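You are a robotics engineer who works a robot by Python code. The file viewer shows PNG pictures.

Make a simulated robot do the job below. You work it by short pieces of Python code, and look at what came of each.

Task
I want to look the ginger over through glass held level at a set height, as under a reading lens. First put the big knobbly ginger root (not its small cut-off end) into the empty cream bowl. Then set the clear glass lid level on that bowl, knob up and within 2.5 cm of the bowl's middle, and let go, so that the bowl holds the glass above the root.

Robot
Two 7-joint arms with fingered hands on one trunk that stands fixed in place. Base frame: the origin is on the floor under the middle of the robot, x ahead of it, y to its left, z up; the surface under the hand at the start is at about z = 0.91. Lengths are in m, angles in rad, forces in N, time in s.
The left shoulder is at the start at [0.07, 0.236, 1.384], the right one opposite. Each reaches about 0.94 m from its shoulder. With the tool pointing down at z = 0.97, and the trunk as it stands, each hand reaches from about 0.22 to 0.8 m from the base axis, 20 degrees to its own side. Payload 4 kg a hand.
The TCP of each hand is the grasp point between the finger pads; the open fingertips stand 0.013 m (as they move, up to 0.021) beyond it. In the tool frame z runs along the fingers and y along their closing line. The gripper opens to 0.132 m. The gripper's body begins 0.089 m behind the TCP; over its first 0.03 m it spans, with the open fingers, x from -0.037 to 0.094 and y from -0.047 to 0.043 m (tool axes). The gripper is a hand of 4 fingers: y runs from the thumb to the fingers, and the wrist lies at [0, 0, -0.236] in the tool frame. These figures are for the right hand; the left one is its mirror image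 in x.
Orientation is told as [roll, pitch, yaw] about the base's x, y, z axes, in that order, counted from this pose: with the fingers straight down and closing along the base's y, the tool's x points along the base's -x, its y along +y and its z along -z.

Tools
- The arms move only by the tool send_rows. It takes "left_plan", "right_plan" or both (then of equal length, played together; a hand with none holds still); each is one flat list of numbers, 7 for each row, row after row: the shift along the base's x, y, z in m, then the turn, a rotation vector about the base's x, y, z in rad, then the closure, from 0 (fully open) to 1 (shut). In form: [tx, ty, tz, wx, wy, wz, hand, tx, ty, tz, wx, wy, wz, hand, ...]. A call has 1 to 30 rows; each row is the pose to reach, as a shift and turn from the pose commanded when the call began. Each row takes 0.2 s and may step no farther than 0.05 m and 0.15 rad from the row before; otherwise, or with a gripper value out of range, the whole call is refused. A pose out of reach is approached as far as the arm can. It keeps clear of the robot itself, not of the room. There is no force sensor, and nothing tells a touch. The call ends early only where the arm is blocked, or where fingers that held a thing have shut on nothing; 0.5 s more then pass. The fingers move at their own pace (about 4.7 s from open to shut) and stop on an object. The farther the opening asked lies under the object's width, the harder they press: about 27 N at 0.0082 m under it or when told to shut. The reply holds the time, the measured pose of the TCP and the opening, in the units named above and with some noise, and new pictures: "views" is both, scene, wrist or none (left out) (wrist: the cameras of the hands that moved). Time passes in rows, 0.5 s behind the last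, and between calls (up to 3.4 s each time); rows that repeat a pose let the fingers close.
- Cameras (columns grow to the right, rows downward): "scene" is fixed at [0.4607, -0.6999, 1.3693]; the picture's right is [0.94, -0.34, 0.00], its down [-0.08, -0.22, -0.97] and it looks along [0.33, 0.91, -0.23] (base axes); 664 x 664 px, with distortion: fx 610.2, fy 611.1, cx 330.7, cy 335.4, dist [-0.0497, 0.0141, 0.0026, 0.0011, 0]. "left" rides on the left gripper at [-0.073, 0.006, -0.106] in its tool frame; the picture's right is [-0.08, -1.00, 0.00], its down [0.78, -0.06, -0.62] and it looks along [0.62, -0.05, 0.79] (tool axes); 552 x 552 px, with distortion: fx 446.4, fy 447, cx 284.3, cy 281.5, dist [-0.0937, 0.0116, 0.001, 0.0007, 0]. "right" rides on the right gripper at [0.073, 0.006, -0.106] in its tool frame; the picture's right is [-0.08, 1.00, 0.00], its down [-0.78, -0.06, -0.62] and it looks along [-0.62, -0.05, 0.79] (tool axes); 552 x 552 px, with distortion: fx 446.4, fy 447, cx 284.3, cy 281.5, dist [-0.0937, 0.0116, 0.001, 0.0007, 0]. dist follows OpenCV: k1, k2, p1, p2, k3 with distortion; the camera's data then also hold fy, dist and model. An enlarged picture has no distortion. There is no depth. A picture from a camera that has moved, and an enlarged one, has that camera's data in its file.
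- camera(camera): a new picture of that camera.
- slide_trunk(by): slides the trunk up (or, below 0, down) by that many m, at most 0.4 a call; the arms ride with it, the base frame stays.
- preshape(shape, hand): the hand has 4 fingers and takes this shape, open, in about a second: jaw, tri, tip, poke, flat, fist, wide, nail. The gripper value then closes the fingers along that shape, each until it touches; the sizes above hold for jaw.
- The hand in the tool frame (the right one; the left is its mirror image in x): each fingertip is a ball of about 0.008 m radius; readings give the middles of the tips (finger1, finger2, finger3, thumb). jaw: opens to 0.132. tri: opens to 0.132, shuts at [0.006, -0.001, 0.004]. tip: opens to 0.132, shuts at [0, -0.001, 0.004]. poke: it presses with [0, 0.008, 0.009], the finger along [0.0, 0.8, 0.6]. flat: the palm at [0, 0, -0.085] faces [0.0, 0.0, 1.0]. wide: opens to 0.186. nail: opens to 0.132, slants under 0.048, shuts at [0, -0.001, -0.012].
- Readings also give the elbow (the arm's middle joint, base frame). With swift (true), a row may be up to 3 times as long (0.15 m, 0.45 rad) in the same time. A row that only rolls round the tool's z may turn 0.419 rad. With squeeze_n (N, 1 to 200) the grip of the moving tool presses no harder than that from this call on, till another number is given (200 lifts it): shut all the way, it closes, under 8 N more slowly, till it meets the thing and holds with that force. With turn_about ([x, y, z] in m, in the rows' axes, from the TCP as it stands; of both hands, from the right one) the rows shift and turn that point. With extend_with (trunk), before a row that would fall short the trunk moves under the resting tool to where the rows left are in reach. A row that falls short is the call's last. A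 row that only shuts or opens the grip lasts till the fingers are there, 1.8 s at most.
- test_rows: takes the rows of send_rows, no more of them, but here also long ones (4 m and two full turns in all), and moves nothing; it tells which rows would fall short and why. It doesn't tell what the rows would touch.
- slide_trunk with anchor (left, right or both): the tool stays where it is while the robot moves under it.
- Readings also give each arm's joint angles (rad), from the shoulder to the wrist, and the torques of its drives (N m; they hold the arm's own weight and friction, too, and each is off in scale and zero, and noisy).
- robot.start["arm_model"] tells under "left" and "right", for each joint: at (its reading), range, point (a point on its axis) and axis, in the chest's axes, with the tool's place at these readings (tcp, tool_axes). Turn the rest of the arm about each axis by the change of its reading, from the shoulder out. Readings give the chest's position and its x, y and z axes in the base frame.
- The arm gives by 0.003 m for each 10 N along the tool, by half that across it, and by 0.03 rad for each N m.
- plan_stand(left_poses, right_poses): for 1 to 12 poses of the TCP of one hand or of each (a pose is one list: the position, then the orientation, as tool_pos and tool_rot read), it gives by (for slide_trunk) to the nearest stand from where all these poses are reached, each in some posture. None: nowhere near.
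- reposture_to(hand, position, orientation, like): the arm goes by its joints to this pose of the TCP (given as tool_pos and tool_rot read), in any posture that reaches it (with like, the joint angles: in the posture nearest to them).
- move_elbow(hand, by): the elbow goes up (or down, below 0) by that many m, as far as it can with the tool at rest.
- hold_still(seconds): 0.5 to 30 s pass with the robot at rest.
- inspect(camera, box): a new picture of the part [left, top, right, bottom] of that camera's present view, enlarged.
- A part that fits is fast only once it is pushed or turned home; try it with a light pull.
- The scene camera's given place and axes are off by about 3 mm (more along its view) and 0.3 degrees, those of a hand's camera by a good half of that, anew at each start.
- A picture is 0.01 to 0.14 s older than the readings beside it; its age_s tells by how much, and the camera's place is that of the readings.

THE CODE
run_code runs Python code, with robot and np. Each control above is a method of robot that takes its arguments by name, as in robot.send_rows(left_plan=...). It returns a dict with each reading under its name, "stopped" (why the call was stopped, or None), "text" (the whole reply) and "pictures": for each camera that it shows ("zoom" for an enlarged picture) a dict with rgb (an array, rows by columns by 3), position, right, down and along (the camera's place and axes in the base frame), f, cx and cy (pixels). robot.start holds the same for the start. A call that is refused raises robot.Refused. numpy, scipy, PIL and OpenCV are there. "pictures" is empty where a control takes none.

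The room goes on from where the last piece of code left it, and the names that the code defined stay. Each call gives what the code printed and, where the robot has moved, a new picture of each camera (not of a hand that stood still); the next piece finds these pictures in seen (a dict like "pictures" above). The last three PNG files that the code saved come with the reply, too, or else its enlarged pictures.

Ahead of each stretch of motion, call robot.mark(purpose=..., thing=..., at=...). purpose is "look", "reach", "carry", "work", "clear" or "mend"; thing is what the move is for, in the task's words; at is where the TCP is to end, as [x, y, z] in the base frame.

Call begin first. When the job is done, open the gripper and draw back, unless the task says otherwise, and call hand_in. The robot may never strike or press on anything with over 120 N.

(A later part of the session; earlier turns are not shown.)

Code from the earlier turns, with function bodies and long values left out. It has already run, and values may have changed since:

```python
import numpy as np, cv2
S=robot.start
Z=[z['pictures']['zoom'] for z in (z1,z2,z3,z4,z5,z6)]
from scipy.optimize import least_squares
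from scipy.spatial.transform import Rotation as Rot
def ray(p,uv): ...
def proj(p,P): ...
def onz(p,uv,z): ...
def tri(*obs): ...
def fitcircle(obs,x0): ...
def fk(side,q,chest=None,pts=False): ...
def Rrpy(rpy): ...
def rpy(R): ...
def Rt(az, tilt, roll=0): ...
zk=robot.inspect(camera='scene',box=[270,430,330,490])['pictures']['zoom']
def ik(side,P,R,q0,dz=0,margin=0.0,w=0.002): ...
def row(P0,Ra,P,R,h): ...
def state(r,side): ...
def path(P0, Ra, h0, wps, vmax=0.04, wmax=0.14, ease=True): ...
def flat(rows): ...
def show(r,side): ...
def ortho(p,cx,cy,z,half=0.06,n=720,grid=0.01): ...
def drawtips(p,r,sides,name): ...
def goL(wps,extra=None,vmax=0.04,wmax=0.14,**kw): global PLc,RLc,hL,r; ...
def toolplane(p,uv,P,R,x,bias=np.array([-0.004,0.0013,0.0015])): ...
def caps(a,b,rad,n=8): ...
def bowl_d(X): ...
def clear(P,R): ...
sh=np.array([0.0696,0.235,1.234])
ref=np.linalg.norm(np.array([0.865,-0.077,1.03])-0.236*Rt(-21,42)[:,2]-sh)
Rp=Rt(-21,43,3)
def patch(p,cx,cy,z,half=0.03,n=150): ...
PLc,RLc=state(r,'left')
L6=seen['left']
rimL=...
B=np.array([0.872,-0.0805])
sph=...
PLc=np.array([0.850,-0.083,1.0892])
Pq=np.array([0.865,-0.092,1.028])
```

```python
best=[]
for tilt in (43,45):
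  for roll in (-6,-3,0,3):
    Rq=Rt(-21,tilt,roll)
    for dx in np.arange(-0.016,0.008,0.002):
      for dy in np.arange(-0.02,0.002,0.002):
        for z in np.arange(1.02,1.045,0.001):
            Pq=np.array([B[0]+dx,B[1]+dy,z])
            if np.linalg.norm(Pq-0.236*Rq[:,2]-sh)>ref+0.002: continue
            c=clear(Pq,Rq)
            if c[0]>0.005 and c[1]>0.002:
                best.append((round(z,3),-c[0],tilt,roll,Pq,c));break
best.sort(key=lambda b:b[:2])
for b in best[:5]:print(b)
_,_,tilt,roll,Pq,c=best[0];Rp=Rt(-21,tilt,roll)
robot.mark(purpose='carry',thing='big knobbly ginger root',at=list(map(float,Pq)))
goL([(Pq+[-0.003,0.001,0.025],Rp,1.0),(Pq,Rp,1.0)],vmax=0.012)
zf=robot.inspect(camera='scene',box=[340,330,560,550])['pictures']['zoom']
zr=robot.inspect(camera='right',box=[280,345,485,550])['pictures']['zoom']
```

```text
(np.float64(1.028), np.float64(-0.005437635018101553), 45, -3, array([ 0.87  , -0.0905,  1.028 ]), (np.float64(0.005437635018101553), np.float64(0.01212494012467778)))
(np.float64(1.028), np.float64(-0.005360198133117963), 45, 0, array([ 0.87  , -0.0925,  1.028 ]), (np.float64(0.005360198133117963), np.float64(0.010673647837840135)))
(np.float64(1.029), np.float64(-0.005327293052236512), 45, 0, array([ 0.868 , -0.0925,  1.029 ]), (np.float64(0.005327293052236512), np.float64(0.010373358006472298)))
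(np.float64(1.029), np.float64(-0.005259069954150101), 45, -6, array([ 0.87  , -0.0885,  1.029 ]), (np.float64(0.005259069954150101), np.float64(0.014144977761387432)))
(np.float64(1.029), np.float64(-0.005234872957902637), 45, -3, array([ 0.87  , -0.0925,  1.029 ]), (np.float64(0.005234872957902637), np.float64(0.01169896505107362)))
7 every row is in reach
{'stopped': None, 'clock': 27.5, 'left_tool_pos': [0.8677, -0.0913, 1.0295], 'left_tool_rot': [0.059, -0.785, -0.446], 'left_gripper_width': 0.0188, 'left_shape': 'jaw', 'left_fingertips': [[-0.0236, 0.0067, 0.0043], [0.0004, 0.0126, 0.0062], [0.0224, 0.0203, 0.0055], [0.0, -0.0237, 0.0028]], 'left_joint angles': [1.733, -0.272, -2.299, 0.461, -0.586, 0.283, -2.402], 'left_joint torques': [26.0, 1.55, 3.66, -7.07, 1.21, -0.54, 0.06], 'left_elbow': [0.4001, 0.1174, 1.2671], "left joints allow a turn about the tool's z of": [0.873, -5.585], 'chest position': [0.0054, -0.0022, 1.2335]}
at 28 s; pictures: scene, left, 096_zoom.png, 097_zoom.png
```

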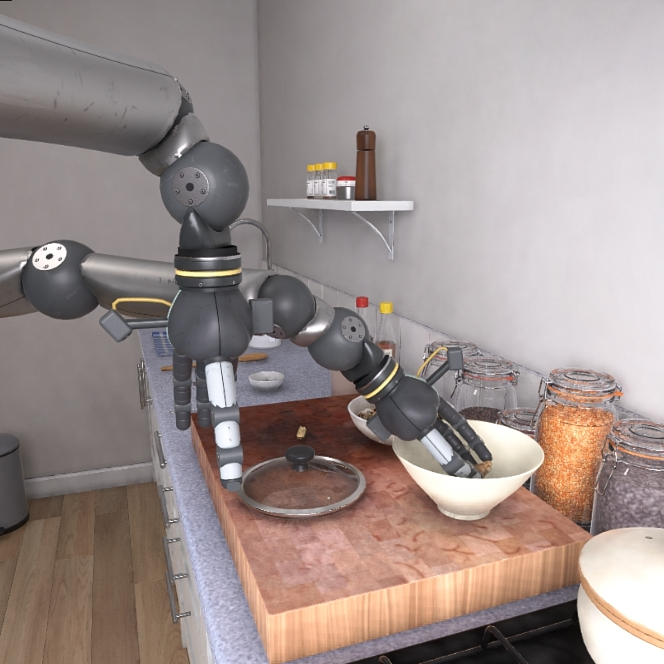

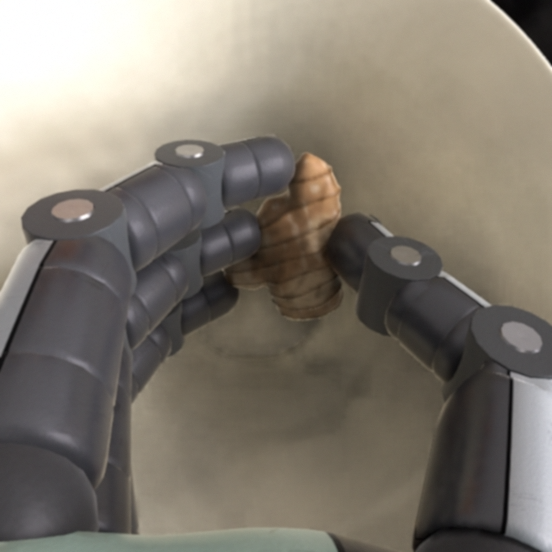

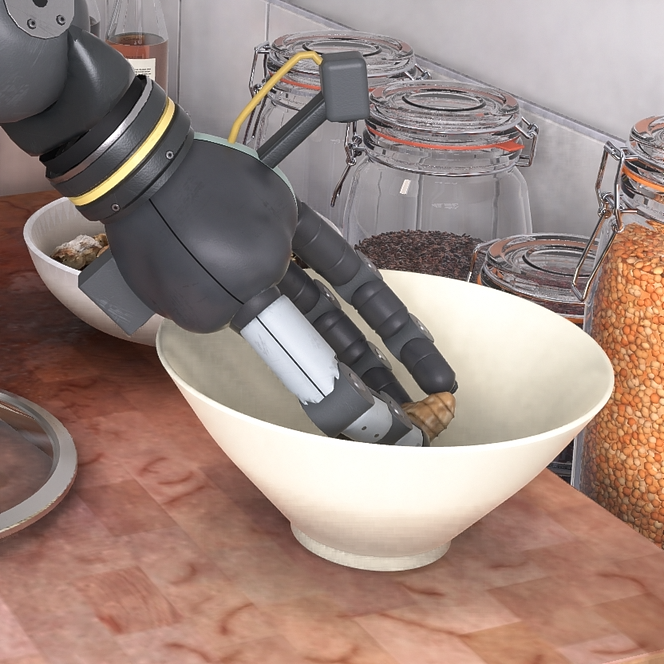

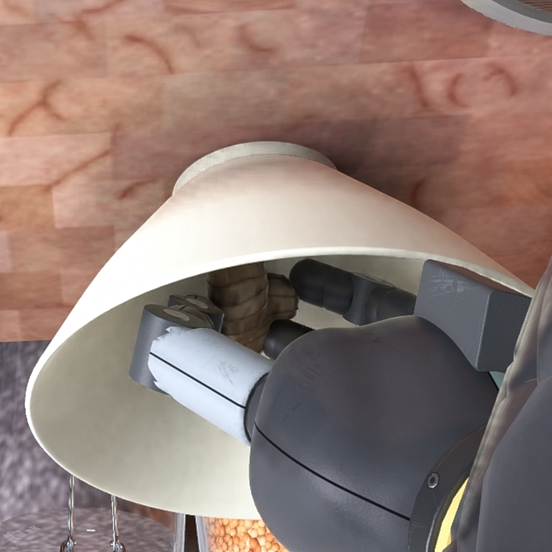

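```python
robot.mark(purpose='clear',thing='big knobbly ginger root',at=[0.85,-0.083,1.09])
rows=[[0,0,0,0,0,0,0.68]]+path(PLc,RLc,0.68,[(PLc+[-0.004,0.001,0.025],RLc,0.66),(PLc+[-0.02,0.008,0.065],RLc,0.62)],0.02)
r=robot.send_rows(left_plan=flat(rows));show(r,'left')
PLc=PLc+rows[-1][:3];hL=0.62
```

```text
{'stopped': None, 'clock': 30.2, 'left_tool_pos': [0.8467, -0.0835, 1.094], 'left_tool_rot': [0.059, -0.785, -0.446], 'left_gripper_width': 0.049, 'left_shape': 'jaw', 'left_fingertips': [[-0.0229, 0.0324, 0.0054], [0.0004, 0.0329, 0.0047], [0.0234, 0.0334, 0.0052], [-0.0005, -0.034, 0.0035]], 'left_joint angles': [1.918, -0.154, -2.201, 0.742, -0.665, 0.216, -2.365], 'left_joint torques': [26.15, 3.01, 5.41, -6.24, 1.09, -0.73, -0.11], 'left_elbow': [0.397, 0.1553, 1.3325], "left joints allow a turn about the tool's z of": [0.873, -6.283], 'chest position': [0.0056, -0.0024, 1.2335]}
at 30 s; pictures: scene, left
```

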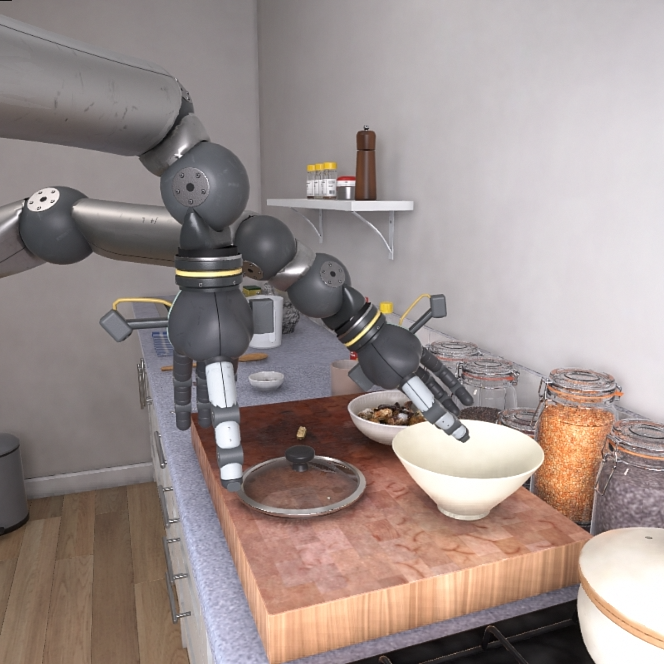

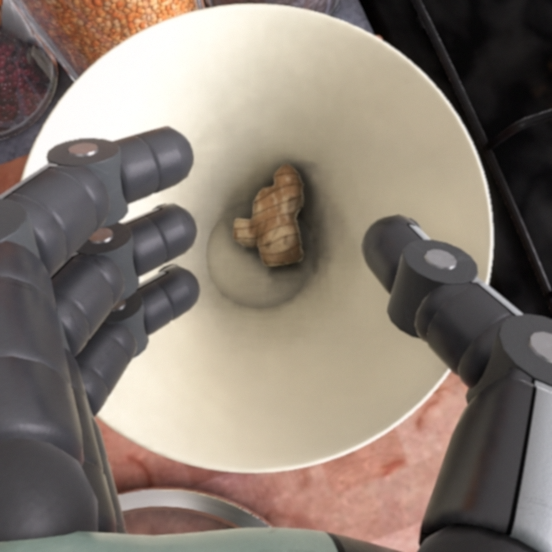

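```python
L7=seen['left']
Rpark=Rot.from_euler('x',-42,degrees=True).as_matrix()@RLc
Ppark=np.array([0.77,0.24,1.22])
def cam_at(side,P,R):
    s=-1 if side=='left' else 1
    p=dict(S['pictures'][side]);P0,Rr=state(S,side)
    M=R@Rr.T
    p['position']=P+M@(p['position']-P0)
    for k in('right','down','along'):p[k]=M@p[k]
    return p
pc=cam_at('left',Ppark,Rpark);print(pc['position'],proj(pc,[[0.686,0.041,1.02],[0.872,-0.08,1.055],[0.967,-0.08,1.055],[0.872,-0.175,1.055]]))
robot.mark(purpose='clear',thing='big knobbly ginger root',at=list(map(float,Ppark)))
goL([([0.825,-0.02,1.15],Rot.from_euler('x',-10,degrees=True).as_matrix()@RLc,0.2),(Ppark,Rpark,0.0)],vmax=0.036)
robot.mark(purpose='reach',thing='clear glass lid',at=[0.683,0.041,1.023])
r=robot.preshape(shape='tip',hand='right');show(r,'right')
```

```text
[0.7486 0.3311 1.307 ] [[324.4668 391.395 ]
 [356.0873 182.7695]
 [324.7944 106.0621]
 [399.6094 182.0075]]
11 every row is in reach
{'stopped': None, 'clock': 33.7, 'left_tool_pos': [0.7679, 0.2392, 1.2208], 'left_tool_rot': [-1.022, -0.81, 0.365], 'left_gripper_width': 0.1314, 'left_shape': 'jaw', 'left_fingertips': [[-0.024, 0.0746, 0.0052], [-0.0006, 0.0741, 0.0051], [0.0232, 0.0739, 0.0051], [-0.0007, -0.076, 0.0033]], 'left_joint angles': [2.002, 0.993, -1.93, 1.463, -0.335, 0.415, -2.368], 'left_joint torques': [19.84, -4.29, 11.02, -2.24, 1.94, -0.31, -0.15], 'left_elbow': [0.2678, 0.5098, 1.316], "left joints allow a turn about the tool's z of": [0.873, -5.934], 'chest position': [0.0052, 0.0006, 1.2337]}
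{'stopped': None, 'clock': 34.6, 'right_tool_pos': [0.5421, -0.1511, 1.1372], 'right_tool_rot': [-0.003, 0.002, -0.001], 'right_gripper_width': 0.1321, 'right_shape': 'tip', 'right_fingertips': [[0.0232, 0.0983, -0.0093], [-0.0002, 0.074, 0.0043], [-0.0235, 0.0988, -0.0088], [-0.0003, -0.0771, 0.0042]], 'right_joint angles': [2.304, 0.424, -2.009, 1.607, -1.459, 0.651, 1.072], 'right_joint torques': [18.68, -0.18, 7.92, -5.19, -0.04, -0.09, -0.18], 'right_elbow': [0.3205, -0.351, 1.441], 'chest position': [0.0049, 0.0009, 1.2337]}
at 35 s; pictures: scene, left
```

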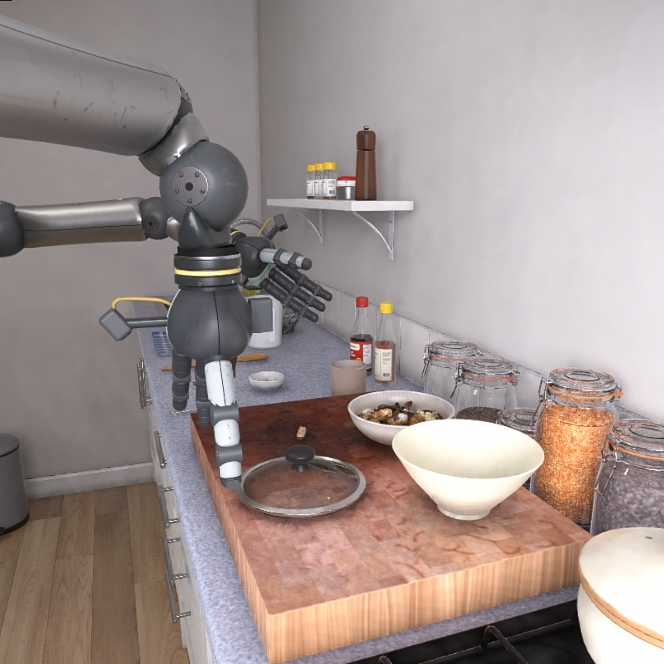

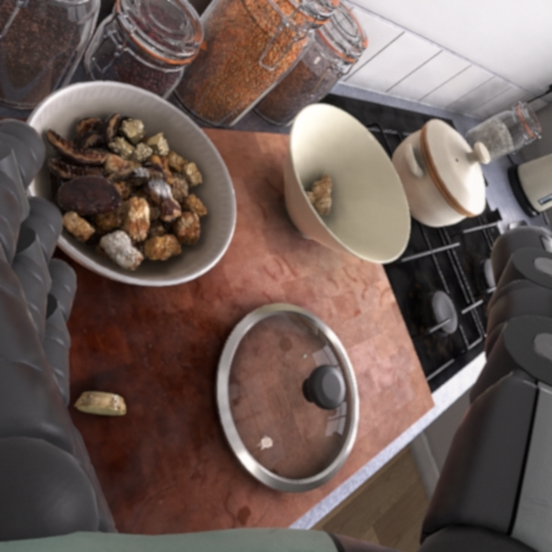

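```python
L8=seen['left']
zA=robot.inspect(camera='left',box=[190,295,390,495])['pictures']['zoom']
zB=robot.inspect(camera='left',box=[260,95,440,275])['pictures']['zoom']
zC=robot.inspect(camera='left',box=[280,342,370,432])['pictures']['zoom']
```

```text
at 35 s; pictures: 105_zoom.png, 106_zoom.png, 107_zoom.png
```

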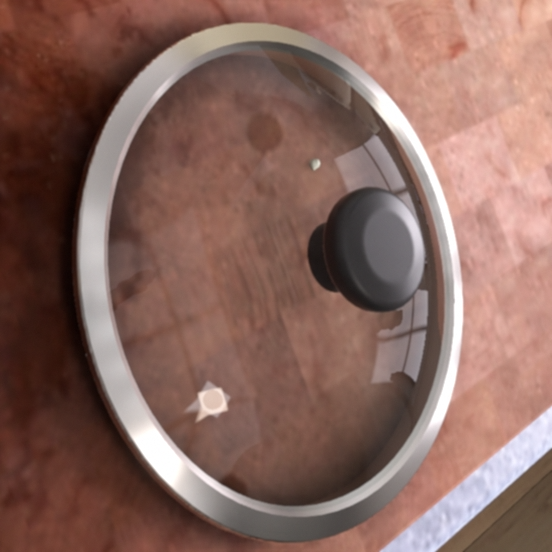

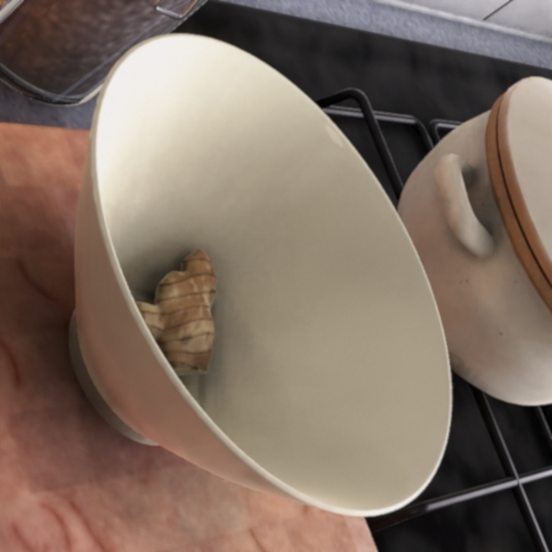

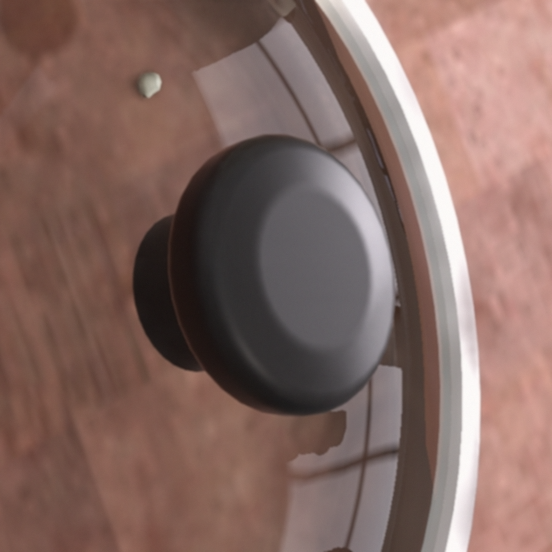

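```python
print('cap',tri((zC,(282,274)),(zk,(331,266)),(Z[3],(356.5,380))))
print('cap LR',tri((zC,(282,274)),(Z[3],(356.5,380))),'SR',tri((zk,(331,266)),(Z[3],(356.5,380))))
print('speck',tri((zC,(149,85)),(Z[1],(432,362)),(Z[3],(175,390))))
bS=(Z[2],[(63,232),(100,180),(200,149),(290,144),(400,153),(500,179),(580,217),(621,275),(590,326),(500,358),(400,367),(300,360),(200,338),(100,290)])
bR=(Z[4],[(30,305),(50,242),(120,172),(200,138),(280,126),(380,138),(460,184),(504,265),(480,338),(400,405),(330,432),(240,443),(150,431),(70,388)])
bL=(zB,[(178,33),(120,60),(91,140),(104,240),(148,340),(215,432),(290,495),(362,517),(425,489),(453,400),(438,305),(395,205),(320,105),(250,55)])
print(fitcircle([bS,bR,bL],[0.87,-0.08,1.05,0.095]))
print(fitcircle([bR,bL],[0.87,-0.08,1.05,0.095]))
lR=(Z[3],[(43,360),(60,270),(120,175),(200,104),(300,58),(400,46),(480,62),(540,100),(70,460),(150,521),(250,540),(350,524)])
lL=(zA,[(245,22),(160,54),(100,135),(77,250),(95,370),(150,475),(220,525),(290,542),(380,514),(440,432),(463,315),(440,180),(390,92),(320,38)])
print(fitcircle([lR,lL],[0.68,0.04,0.98,0.09]))
qr=np.array(r['right_joint angles'])
for az in (0,6,12,20):
  for P_ in ([0.65,0.035,1.07],[0.684,0.041,1.023],[0.70,0.03,1.13],[0.868,-0.08,1.125],[0.868,-0.08,1.09]):
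    q,e=ik('right',np.array(P_),Rt(az,36),qr,-0.15);print(az,P_,np.round(q,2),round(e,4))
```

```text
cap (array([0.6852, 0.0406, 1.0217]), [np.float64(0.0010379271385280947), np.float64(0.0007256818814968098), np.float64(0.0014096293542010994)])
cap LR (array([0.685 , 0.0409, 1.0224]), [np.float64(0.0011193692136092542), np.float64(0.00111936921360931)]) SR (array([0.6859, 0.0427, 1.0199]), [np.float64(0.0005201319851338703), np.float64(0.0005201319851335833)])
speck (array([0.7139, 0.0024, 0.9702]), [np.float64(0.0007380302810749994), np.float64(0.00037442258015947673), np.float64(0.0009225127152768481)])
(array([ 0.8706, -0.0805,  1.0549,  0.095 ]), array([-0.7, -0.7, -0.8, -1.4, -0.5, -1.2, -0.2, -0.8, -0.6, -0.6, -0. ,
        0.3,  0.5,  0.1, -1.4, -1.9, -0. ,  0.8,  1.1,  1. , -0.5,  0.9,
        0.9,  0.6,  0.5, -0.3, -0.5, -1.1,  0.7,  0.2,  0.7,  0.8, -0.2,
       -0.5, -0. , -0.4, -0.6,  0.5,  1.2,  1.9,  2.3,  0.1]))
(array([ 0.8702, -0.0799,  1.0556,  0.0951]), array([-0.9, -1.3,  0.5,  1.1,  1.2,  0.8, -1. ,  0. , -0.2, -0.4, -0.3,
       -0.9, -0.7, -0.9,  0.5,  0.1,  0.7,  0.9, -0.1, -0.6, -0.2, -0.7,
       -1.1, -0.1,  0.5,  1.3,  1.8, -0.3]))
(array([0.6852, 0.0401, 0.9821, 0.09  ]), array([-1.5, -0.7, -0.2,  1. ,  1.3,  0.9,  0.8,  0.5, -1. , -2.1, -1.6,
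       -0.3,  0.7,  0.3,  0.3,  0.2,  0.3,  0.9, -1.1, -1.7, -1. , -1.1,
       -0.6,  1.5,  2.8,  1.6]))
0 [0.65, 0.035, 1.07] [ 2.12  0.04 -1.99  1.58 -1.15 -0.08  1.54] 0.0
0 [0.684, 0.041, 1.023] [ 2.02 -0.01 -2.05  1.44 -1.07 -0.12  1.46] 0.0
0 [0.7, 0.03, 1.13] [ 2.18  0.01 -2.01  1.34 -1.14  0.08  1.36] 0.0
0 [0.868, -0.08, 1.125] [ 1.96 -0.16 -2.53  0.52 -0.79  0.59  1.05] 0.0001
0 [0.868, -0.08, 1.09] [ 1.92 -0.13 -2.44  0.56 -0.81  0.47  1.01] 0.0001
6 [0.65, 0.035, 1.07] [ 2.12  0.1  -1.98  1.62 -1.1  -0.1   1.43] 0.0
6 [0.684, 0.041, 1.023] [ 2.02  0.05 -2.04  1.49 -1.02 -0.13  1.35] 0.0
6 [0.7, 0.03, 1.13] [ 2.17  0.06 -2.    1.39 -1.09  0.07  1.26] 0.0
6 [0.868, -0.08, 1.125] [ 1.97 -0.1  -2.44  0.57 -0.78  0.55  0.92] 0.0001
6 [0.868, -0.08, 1.09] [ 1.93 -0.07 -2.37  0.61 -0.79  0.45  0.89] 0.0001
12 [0.65, 0.035, 1.07] [ 2.11  0.15 -1.97  1.66 -1.04 -0.1   1.31] 0.0
12 [0.684, 0.041, 1.023] [ 2.01  0.1  -2.04  1.52 -0.96 -0.14  1.24] 0.0
12 [0.7, 0.03, 1.13] [ 2.17  0.11 -1.99  1.42 -1.03  0.07  1.16] 0.0
12 [0.868, -0.08, 1.125] [ 1.97 -0.05 -2.39  0.6  -0.75  0.55  0.81] 0.0001
12 [0.868, -0.08, 1.09] [ 1.93 -0.02 -2.34  0.65 -0.75  0.46  0.79] 0.0001
20 [0.65, 0.035, 1.07] [ 2.1   0.22 -1.97  1.69 -0.97 -0.09  1.15] 0.0
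20 [0.684, 0.041, 1.023] [ 2.    0.17 -2.03  1.55 -0.88 -0.12  1.07] 0.0
20 [0.7, 0.03, 1.13] [ 2.16  0.18 -1.98  1.45 -0.96  0.09  1.01] 0.0
20 [0.868, -0.08, 1.125] [ 1.97 -0.01 -2.38  0.61 -0.68  0.6   0.69] 0.0001
20 [0.868, -0.08, 1.09] [ 1.92  0.02 -2.33  0.66 -0.68  0.52  0.67] 0.0001
at 35 s; pictures: none, as the robot has not moved
```

```python
PRc=np.array([0.5414,-0.1511,1.1378]);RRc=Rrpy([0,0,0]);hR=0.0
def goR(wps,extra=None,vmax=0.04,wmax=0.14,**kw):
    global PRc,RRc,hR,r
    rows=path(PRc,RRc,hR,wps,vmax,wmax)
    if extra:
        for h in extra: rows.append(rows[-1][:6]+[h])
    t=robot.test_rows(right_plan=flat(rows))['text'];print(len(rows),t.split('\n')[0])
    if 'every row' not in t: return
    r=robot.send_rows(right_plan=flat(rows),**kw);show(r,'right')
    PRc=np.array(wps[-1][0],float);RRc=wps[-1][1];hR=rows[-1][6]
Rg=Rt(12,35)
Pg=np.array([0.685,0.041,1.0195])-Rg@np.array([0,-0.001,0.0045]);print(Pg)
robot.mark(purpose='reach',thing='clear glass lid',at=list(map(float,Pg)))
goR([(Pg-0.075*Rg[:,2]+[0,-0.02,0.005],Rt(10,31),0.48),(Pg-0.025*Rg[:,2],Rg,0.5)],vmax=0.026,wmax=0.1)
zs=robot.inspect(camera='scene',box=[245,395,355,505])['pictures']['zoom']
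zC2=robot.inspect(camera='left',box=[260,320,400,460])['pictures']['zoom']
```

```text
[0.6823 0.0414 1.0232]
12 every row is in reach
{'stopped': None, 'clock': 38.2, 'right_tool_pos': [0.6662, 0.0386, 1.0433], 'right_tool_rot': [-0.006, -0.61, 0.212], 'right_gripper_width': 0.0666, 'right_shape': 'tip', 'right_fingertips': [[0.0226, 0.103, -0.0132], [-0.0003, 0.0413, 0.0055], [-0.0232, 0.1014, -0.0128], [-0.0004, -0.043, 0.0038]], 'right_joint angles': [2.122, 0.087, -2.101, 1.592, -0.922, -0.054, 1.319], 'right_joint torques': [20.81, 3.87, 8.0, -5.37, 0.21, -0.59, -0.12], 'right_elbow': [0.377, -0.24, 1.4002], "right joints allow a turn about the tool's z of": [1.92, -4.538], 'chest position': [0.0038, 0.0029, 1.2336]}
at 38 s; pictures: scene, right, 110_zoom.png, 111_zoom.png
```

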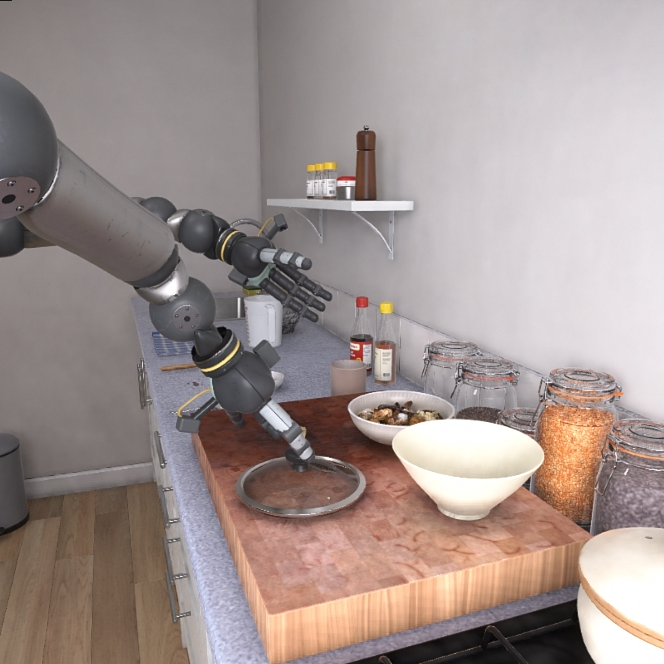

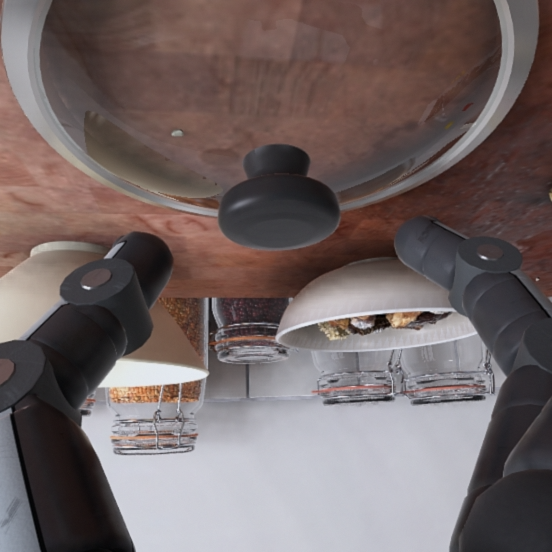

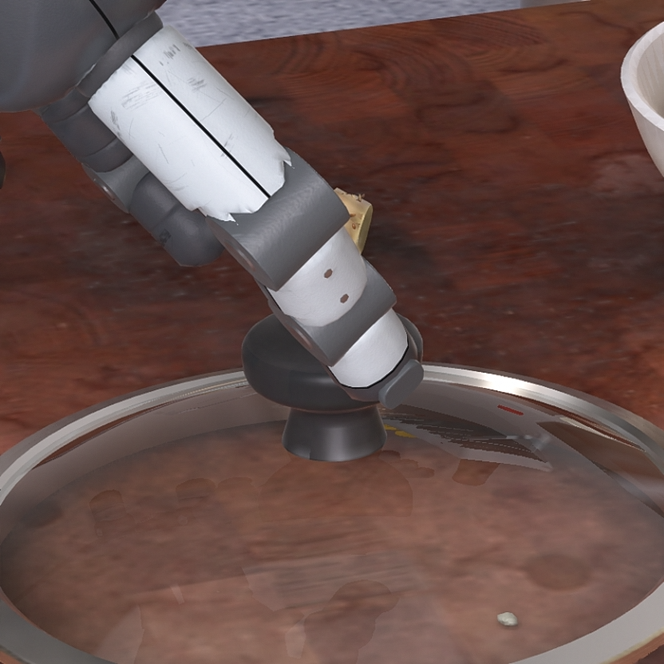

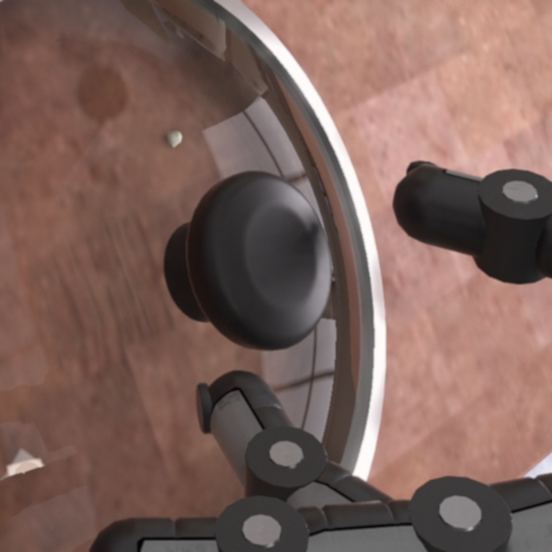

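```python
R2=seen['right'];r2=r
zr=robot.inspect(camera='right',box=[100,50,460,410])['pictures']['zoom']
drawtips(zr,r,['right'],'a.png');drawtips(zs,r,['right'],'b.png');drawtips(zC2,r,['right'],'c.png')
P,R=state(r,'right')
tips=[P+R@np.array(r['right_fingertips'][i]) for i in (1,3)]
for p in (zr,zs,zC2): print(proj(p,tips),proj(p,[0.685,0.041,1.021]),p['f'])
print(tri((R2,(279,211)),(zC2,(260,260)),(zk,(331,266))),tri((R2,(279,211)),(Z[3],(356.5,380))))
```

```text
[[491.4113 286.2676]
 [ 77.4054 318.1675]] [[280.695  253.6979]] 655.3
[[179.8843 234.988 ]
 [354.7272 356.8699]] [[328.4241 356.2793]] 3670.8
[[239.1471 427.8805]
 [435.1213 221.3239]] [[254.1231 265.581 ]] 1719.1
(array([0.6854, 0.0395, 1.0214]), [np.float64(0.0005800636217740384), np.float64(0.0004592123418588268), np.float64(0.0002189194440458468)]) (array([0.6836, 0.0403, 1.0222]), [np.float64(0.0009702771870949691), np.float64(0.0009702771870950393)])
at 38 s; pictures: a.png, b.png, c.png
```

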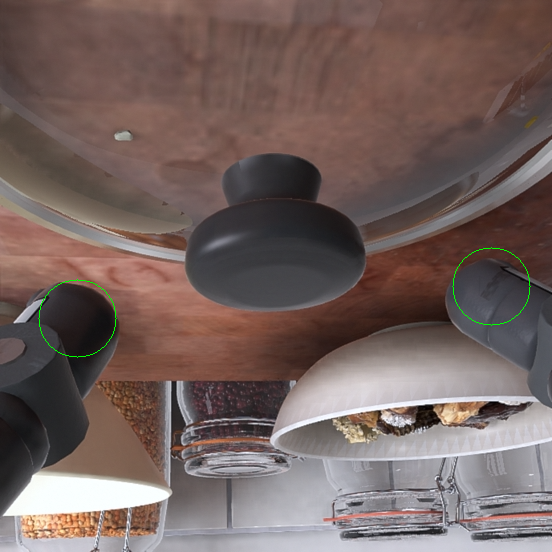

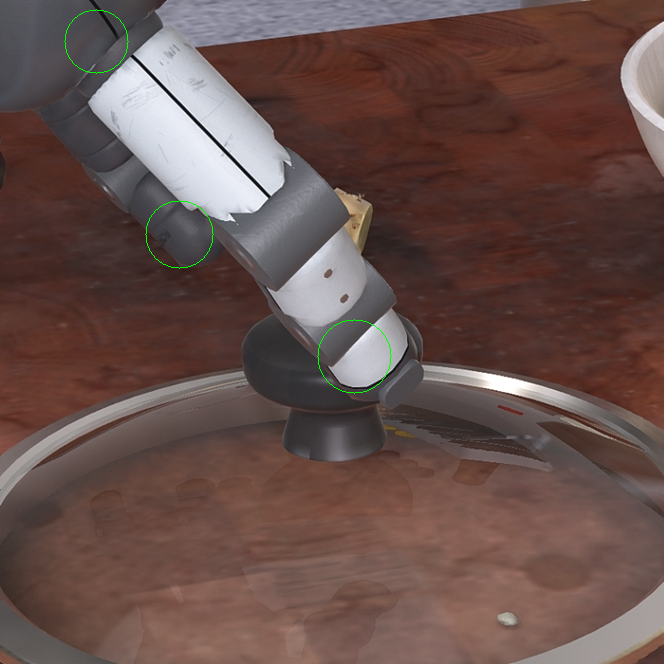

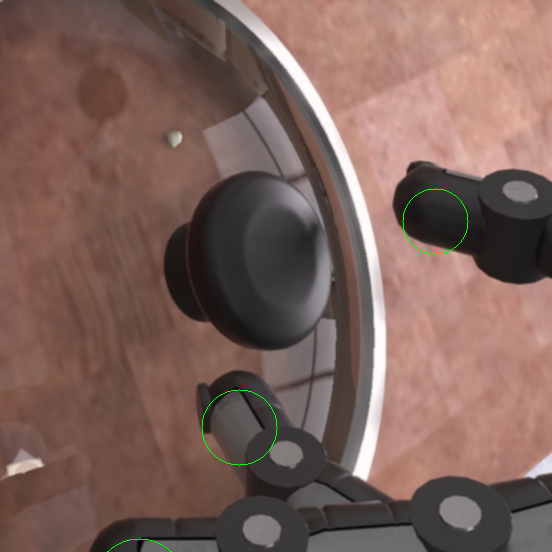

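```python
K,e=tri((zr,np.array([276,254.5])-[-3,5]),(zC2,np.array([260,260])-[-3,-18]),(zs,np.array([333,360])-[17,4]));print(K,e)
pin=(tips[0]+tips[1])/2;d=K+[0,0,-0.0015]-pin;print(d)
PRc=P.copy()
robot.mark(purpose='reach',thing='clear glass lid',at=list(map(float,PRc+d)))
goR([(PRc+d,Rg,0.6)],vmax=0.008)
zr=robot.inspect(camera='right',box=[120,90,440,410])['pictures']['zoom']
zs=robot.inspect(camera='scene',box=[255,410,345,500])['pictures']['zoom']
zC2=robot.inspect(camera='left',box=[260,320,400,460])['pictures']['zoom']
```

```text
[0.6817 0.0402 1.0217] [np.float64(0.0001358618450894036), np.float64(0.0001427644766218377), np.float64(0.00019624826118474706)]
[ 0.0125  0.0018 -0.0195]
4 every row is in reach
{'stopped': None, 'clock': 39.5, 'right_tool_pos': [0.6805, 0.0393, 1.0236], 'right_tool_rot': [-0.006, -0.61, 0.212], 'right_gripper_width': 0.0526, 'right_shape': 'tip', 'right_fingertips': [[0.0229, 0.1016, -0.0107], [-0.0007, 0.0344, 0.0055], [-0.0229, 0.1005, -0.0111], [0.0002, -0.0366, 0.0034]], 'right_joint angles': [2.073, 0.07, -2.121, 1.539, -0.895, -0.072, 1.29], 'right_joint torques': [21.12, 3.54, 8.12, -4.92, 0.32, -0.7, -0.11], 'right_elbow': [0.3804, -0.2312, 1.3907], "right joints allow a turn about the tool's z of": [1.92, -4.538], 'chest position': [0.0039, 0.003, 1.2336]}
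at 40 s; pictures: scene, right, 116_zoom.png, 117_zoom.png, 118_zoom.png
```

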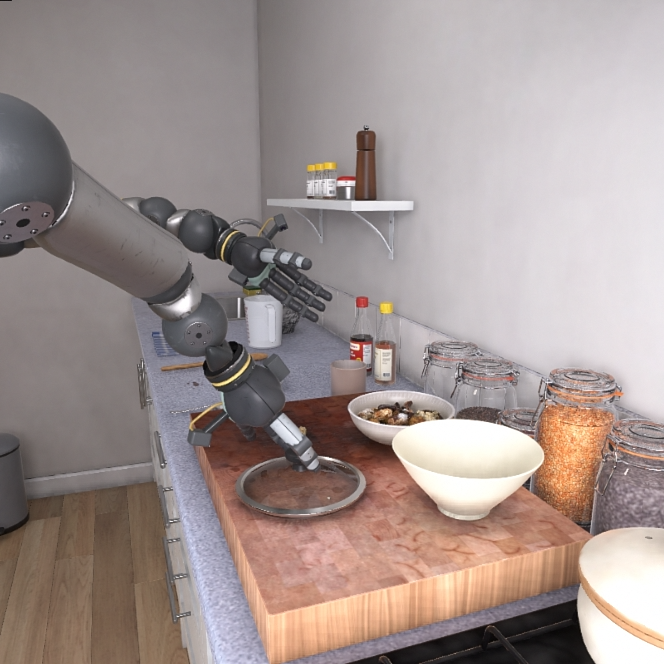

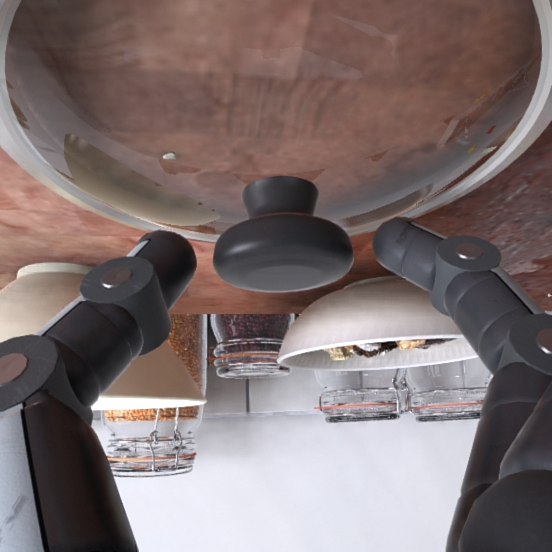

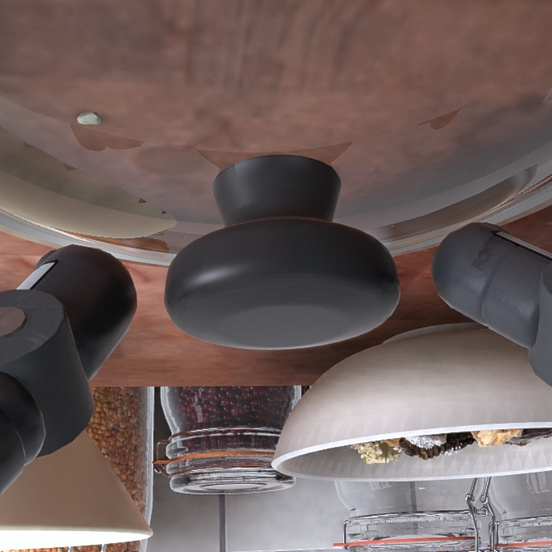

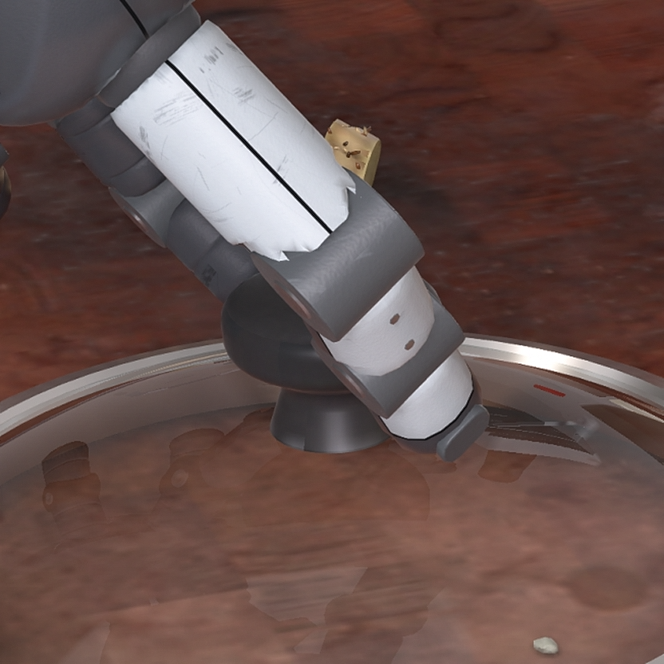

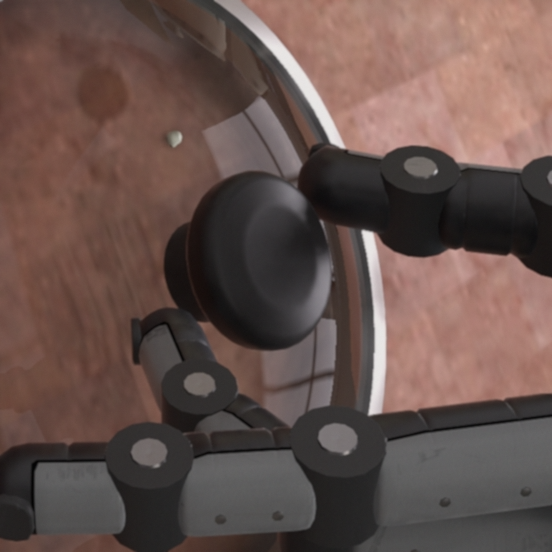

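```python
R3=seen['right'];r3=r
robot.mark(purpose='reach',thing='clear glass lid',at=list(map(float,PRc+[0,0,-0.0015])))
r=robot.send_rows(right_plan=[0,0,-0.0015,0,0,0,0.63, 0,0,-0.0015,0,0,0,1.0],squeeze_n=22);show(r,'right');hR=1.0
PRc=np.array([0.6800,0.0400,1.0222])
zr=robot.inspect(camera='right',box=[120,90,440,410])['pictures']['zoom']
zs=robot.inspect(camera='scene',box=[225,410,385,570])['pictures']['zoom']
zC2=robot.inspect(camera='left',box=[260,320,400,460])['pictures']['zoom']
```

```text
{'stopped': None, 'clock': 42.1, 'right_tool_pos': [0.6803, 0.039, 1.022], 'right_tool_rot': [-0.005, -0.608, 0.213], 'right_gripper_width': 0.0334, 'right_shape': 'tip', 'right_fingertips': [[0.023, 0.0804, 0.0027], [0.0001, 0.0233, 0.0048], [-0.0226, 0.0815, 0.0013], [0.0005, -0.0262, 0.0037]], 'right_joint angles': [2.072, 0.072, -2.121, 1.541, -0.895, -0.073, 1.29], 'right_joint torques': [23.06, 3.72, 8.99, -6.04, 0.33, -0.99, -0.14], 'right_elbow': [0.3814, -0.232, 1.3874], "right joints allow a turn about the tool's z of": [2.094, -4.538], 'chest position': [0.0043, 0.003, 1.2336]}
at 42 s; pictures: scene, right, 121_zoom.png, 122_zoom.png, 123_zoom.png
```

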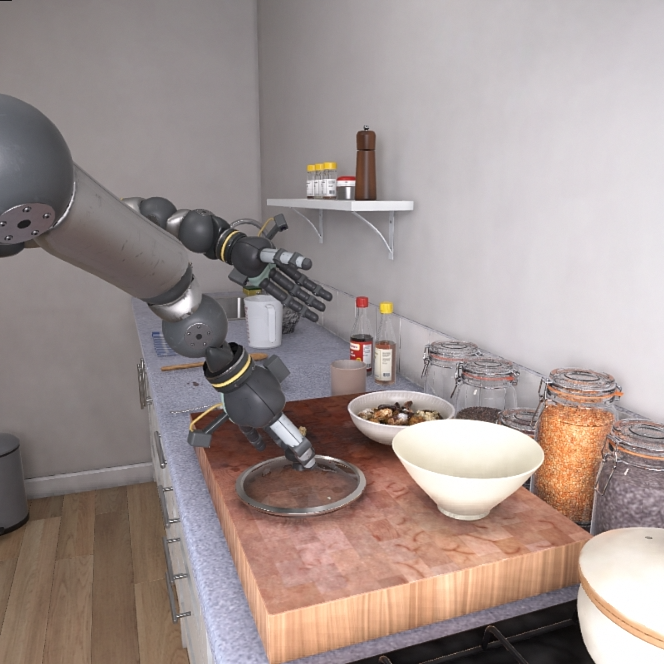

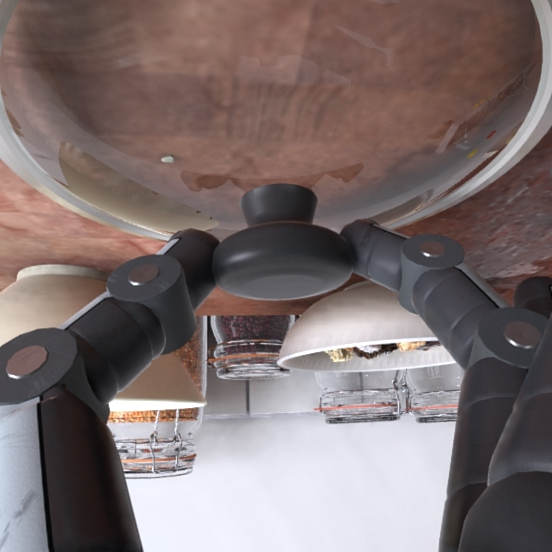

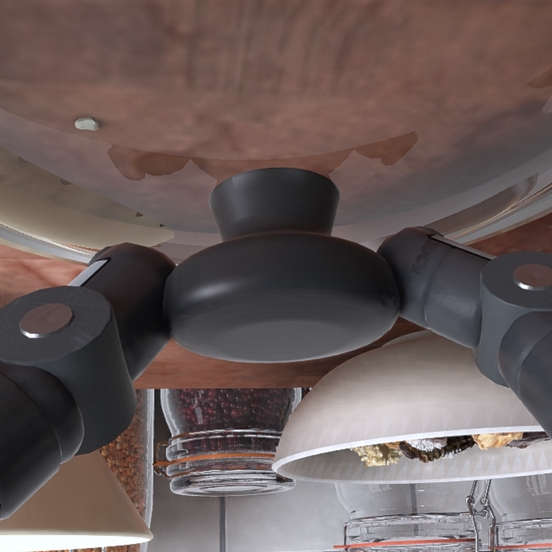

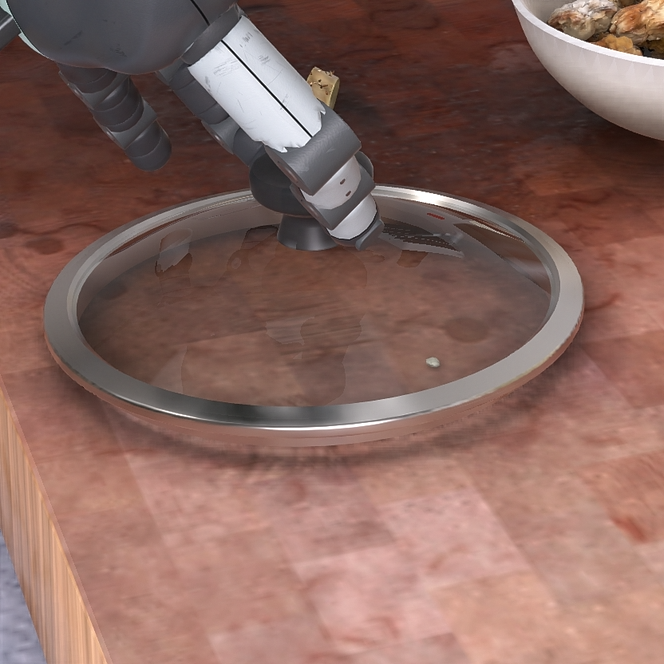

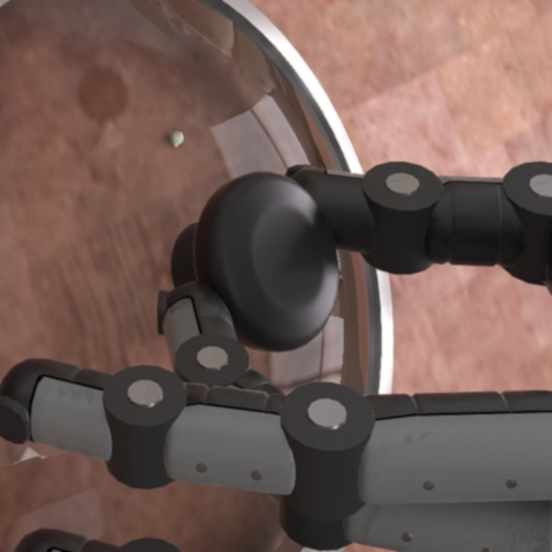

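```python
R4=seen['right'];zr4=zr
robot.mark(purpose='carry',thing='clear glass lid',at=[0.866,-0.08,1.093])
goR([(PRc+[0,0,0.025],Rg,1.0)],vmax=0.008)
zr=robot.inspect(camera='right',box=[120,90,440,410])['pictures']['zoom']
zs=robot.inspect(camera='scene',box=[225,390,385,550])['pictures']['zoom']
zA2=robot.inspect(camera='left',box=[200,285,410,495])['pictures']['zoom']
```

```text
4 every row is in reach
{'stopped': None, 'clock': 44.0, 'right_tool_pos': [0.6804, 0.0399, 1.0482], 'right_tool_rot': [-0.005, -0.608, 0.213], 'right_gripper_width': 0.0334, 'right_shape': 'tip', 'right_fingertips': [[0.0227, 0.0786, 0.004], [0.0001, 0.0233, 0.0048], [-0.0228, 0.0783, 0.0037], [0.0005, -0.0262, 0.0037]], 'right_joint angles': [2.114, 0.077, -2.103, 1.538, -0.916, -0.03, 1.286], 'right_joint torques': [22.43, 3.48, 8.66, -6.46, 0.42, -1.06, -0.15], 'right_elbow': [0.3755, -0.2329, 1.4002], "right joints allow a turn about the tool's z of": [1.92, -4.538], 'chest position': [0.0043, 0.003, 1.2341]}
at 44 s; pictures: scene, right, 127_zoom.png, 128_zoom.png, 129_zoom.png
```

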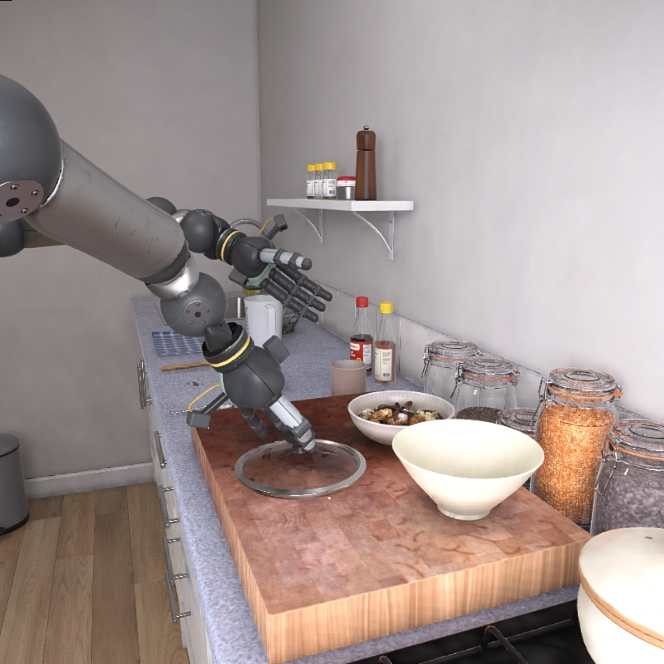

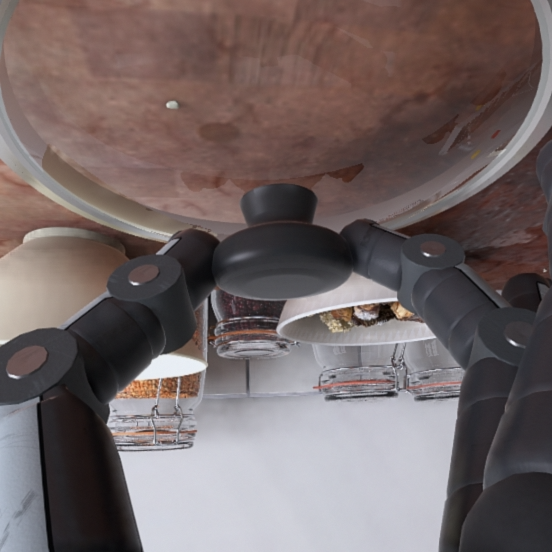

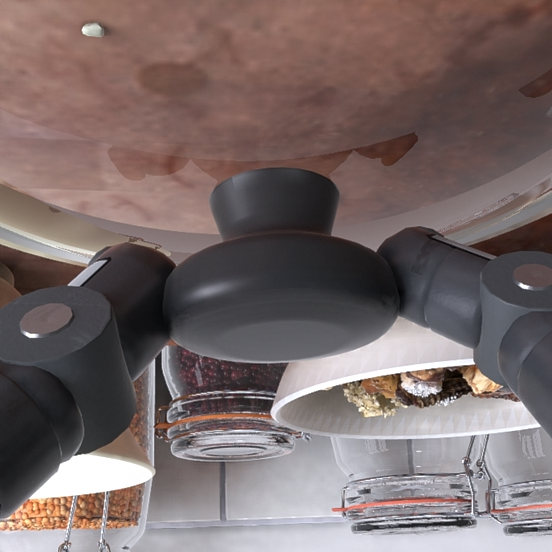

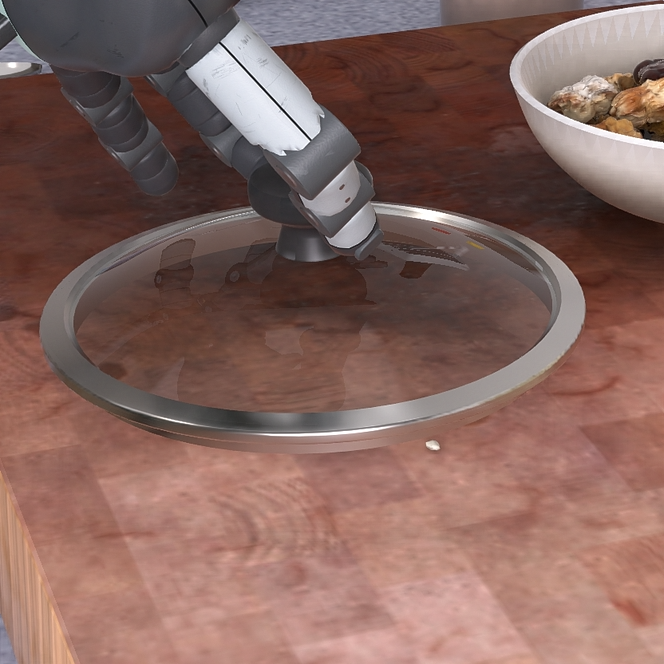

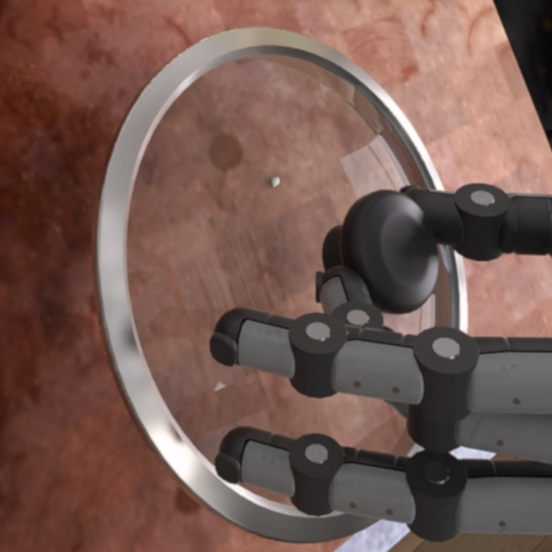

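```python
PRc=np.array([0.6803,0.0395,1.0475])
robot.mark(purpose='carry',thing='clear glass lid',at=[0.866,-0.081,1.093])
goR([([0.688,0.034,1.105],Rg,1.0),([0.725,0.01,1.128],Rg,1.0),([0.84,-0.064,1.125],Rg,1.0),([0.866,-0.081,1.114],Rg,1.0)],vmax=0.018)
zs=robot.inspect(camera='scene',box=[378,360,558,540])['pictures']['zoom']
zB2=robot.inspect(camera='left',box=[265,90,445,270])['pictures']['zoom']
```

```text
16 every row is in reach
{'stopped': None, 'clock': 48.4, 'right_tool_pos': [0.8636, -0.0821, 1.1132], 'right_tool_rot': [-0.005, -0.608, 0.213], 'right_gripper_width': 0.0334, 'right_shape': 'tip', 'right_fingertips': [[0.0227, 0.0786, 0.004], [0.0001, 0.0233, 0.0048], [-0.0228, 0.0783, 0.0037], [0.0005, -0.0262, 0.0037]], 'right_joint angles': [1.932, -0.04, -2.251, 0.548, -0.878, 0.48, 0.665], 'right_joint torques': [27.95, 1.6, 4.52, -7.56, 1.11, -0.6, -0.09], 'right_elbow': [0.3998, -0.197, 1.3382], "right joints allow a turn about the tool's z of": [2.618, -4.014], 'chest position': [0.0068, 0.0014, 1.2355]}
at 48 s; pictures: scene, right, 133_zoom.png, 134_zoom.png
```

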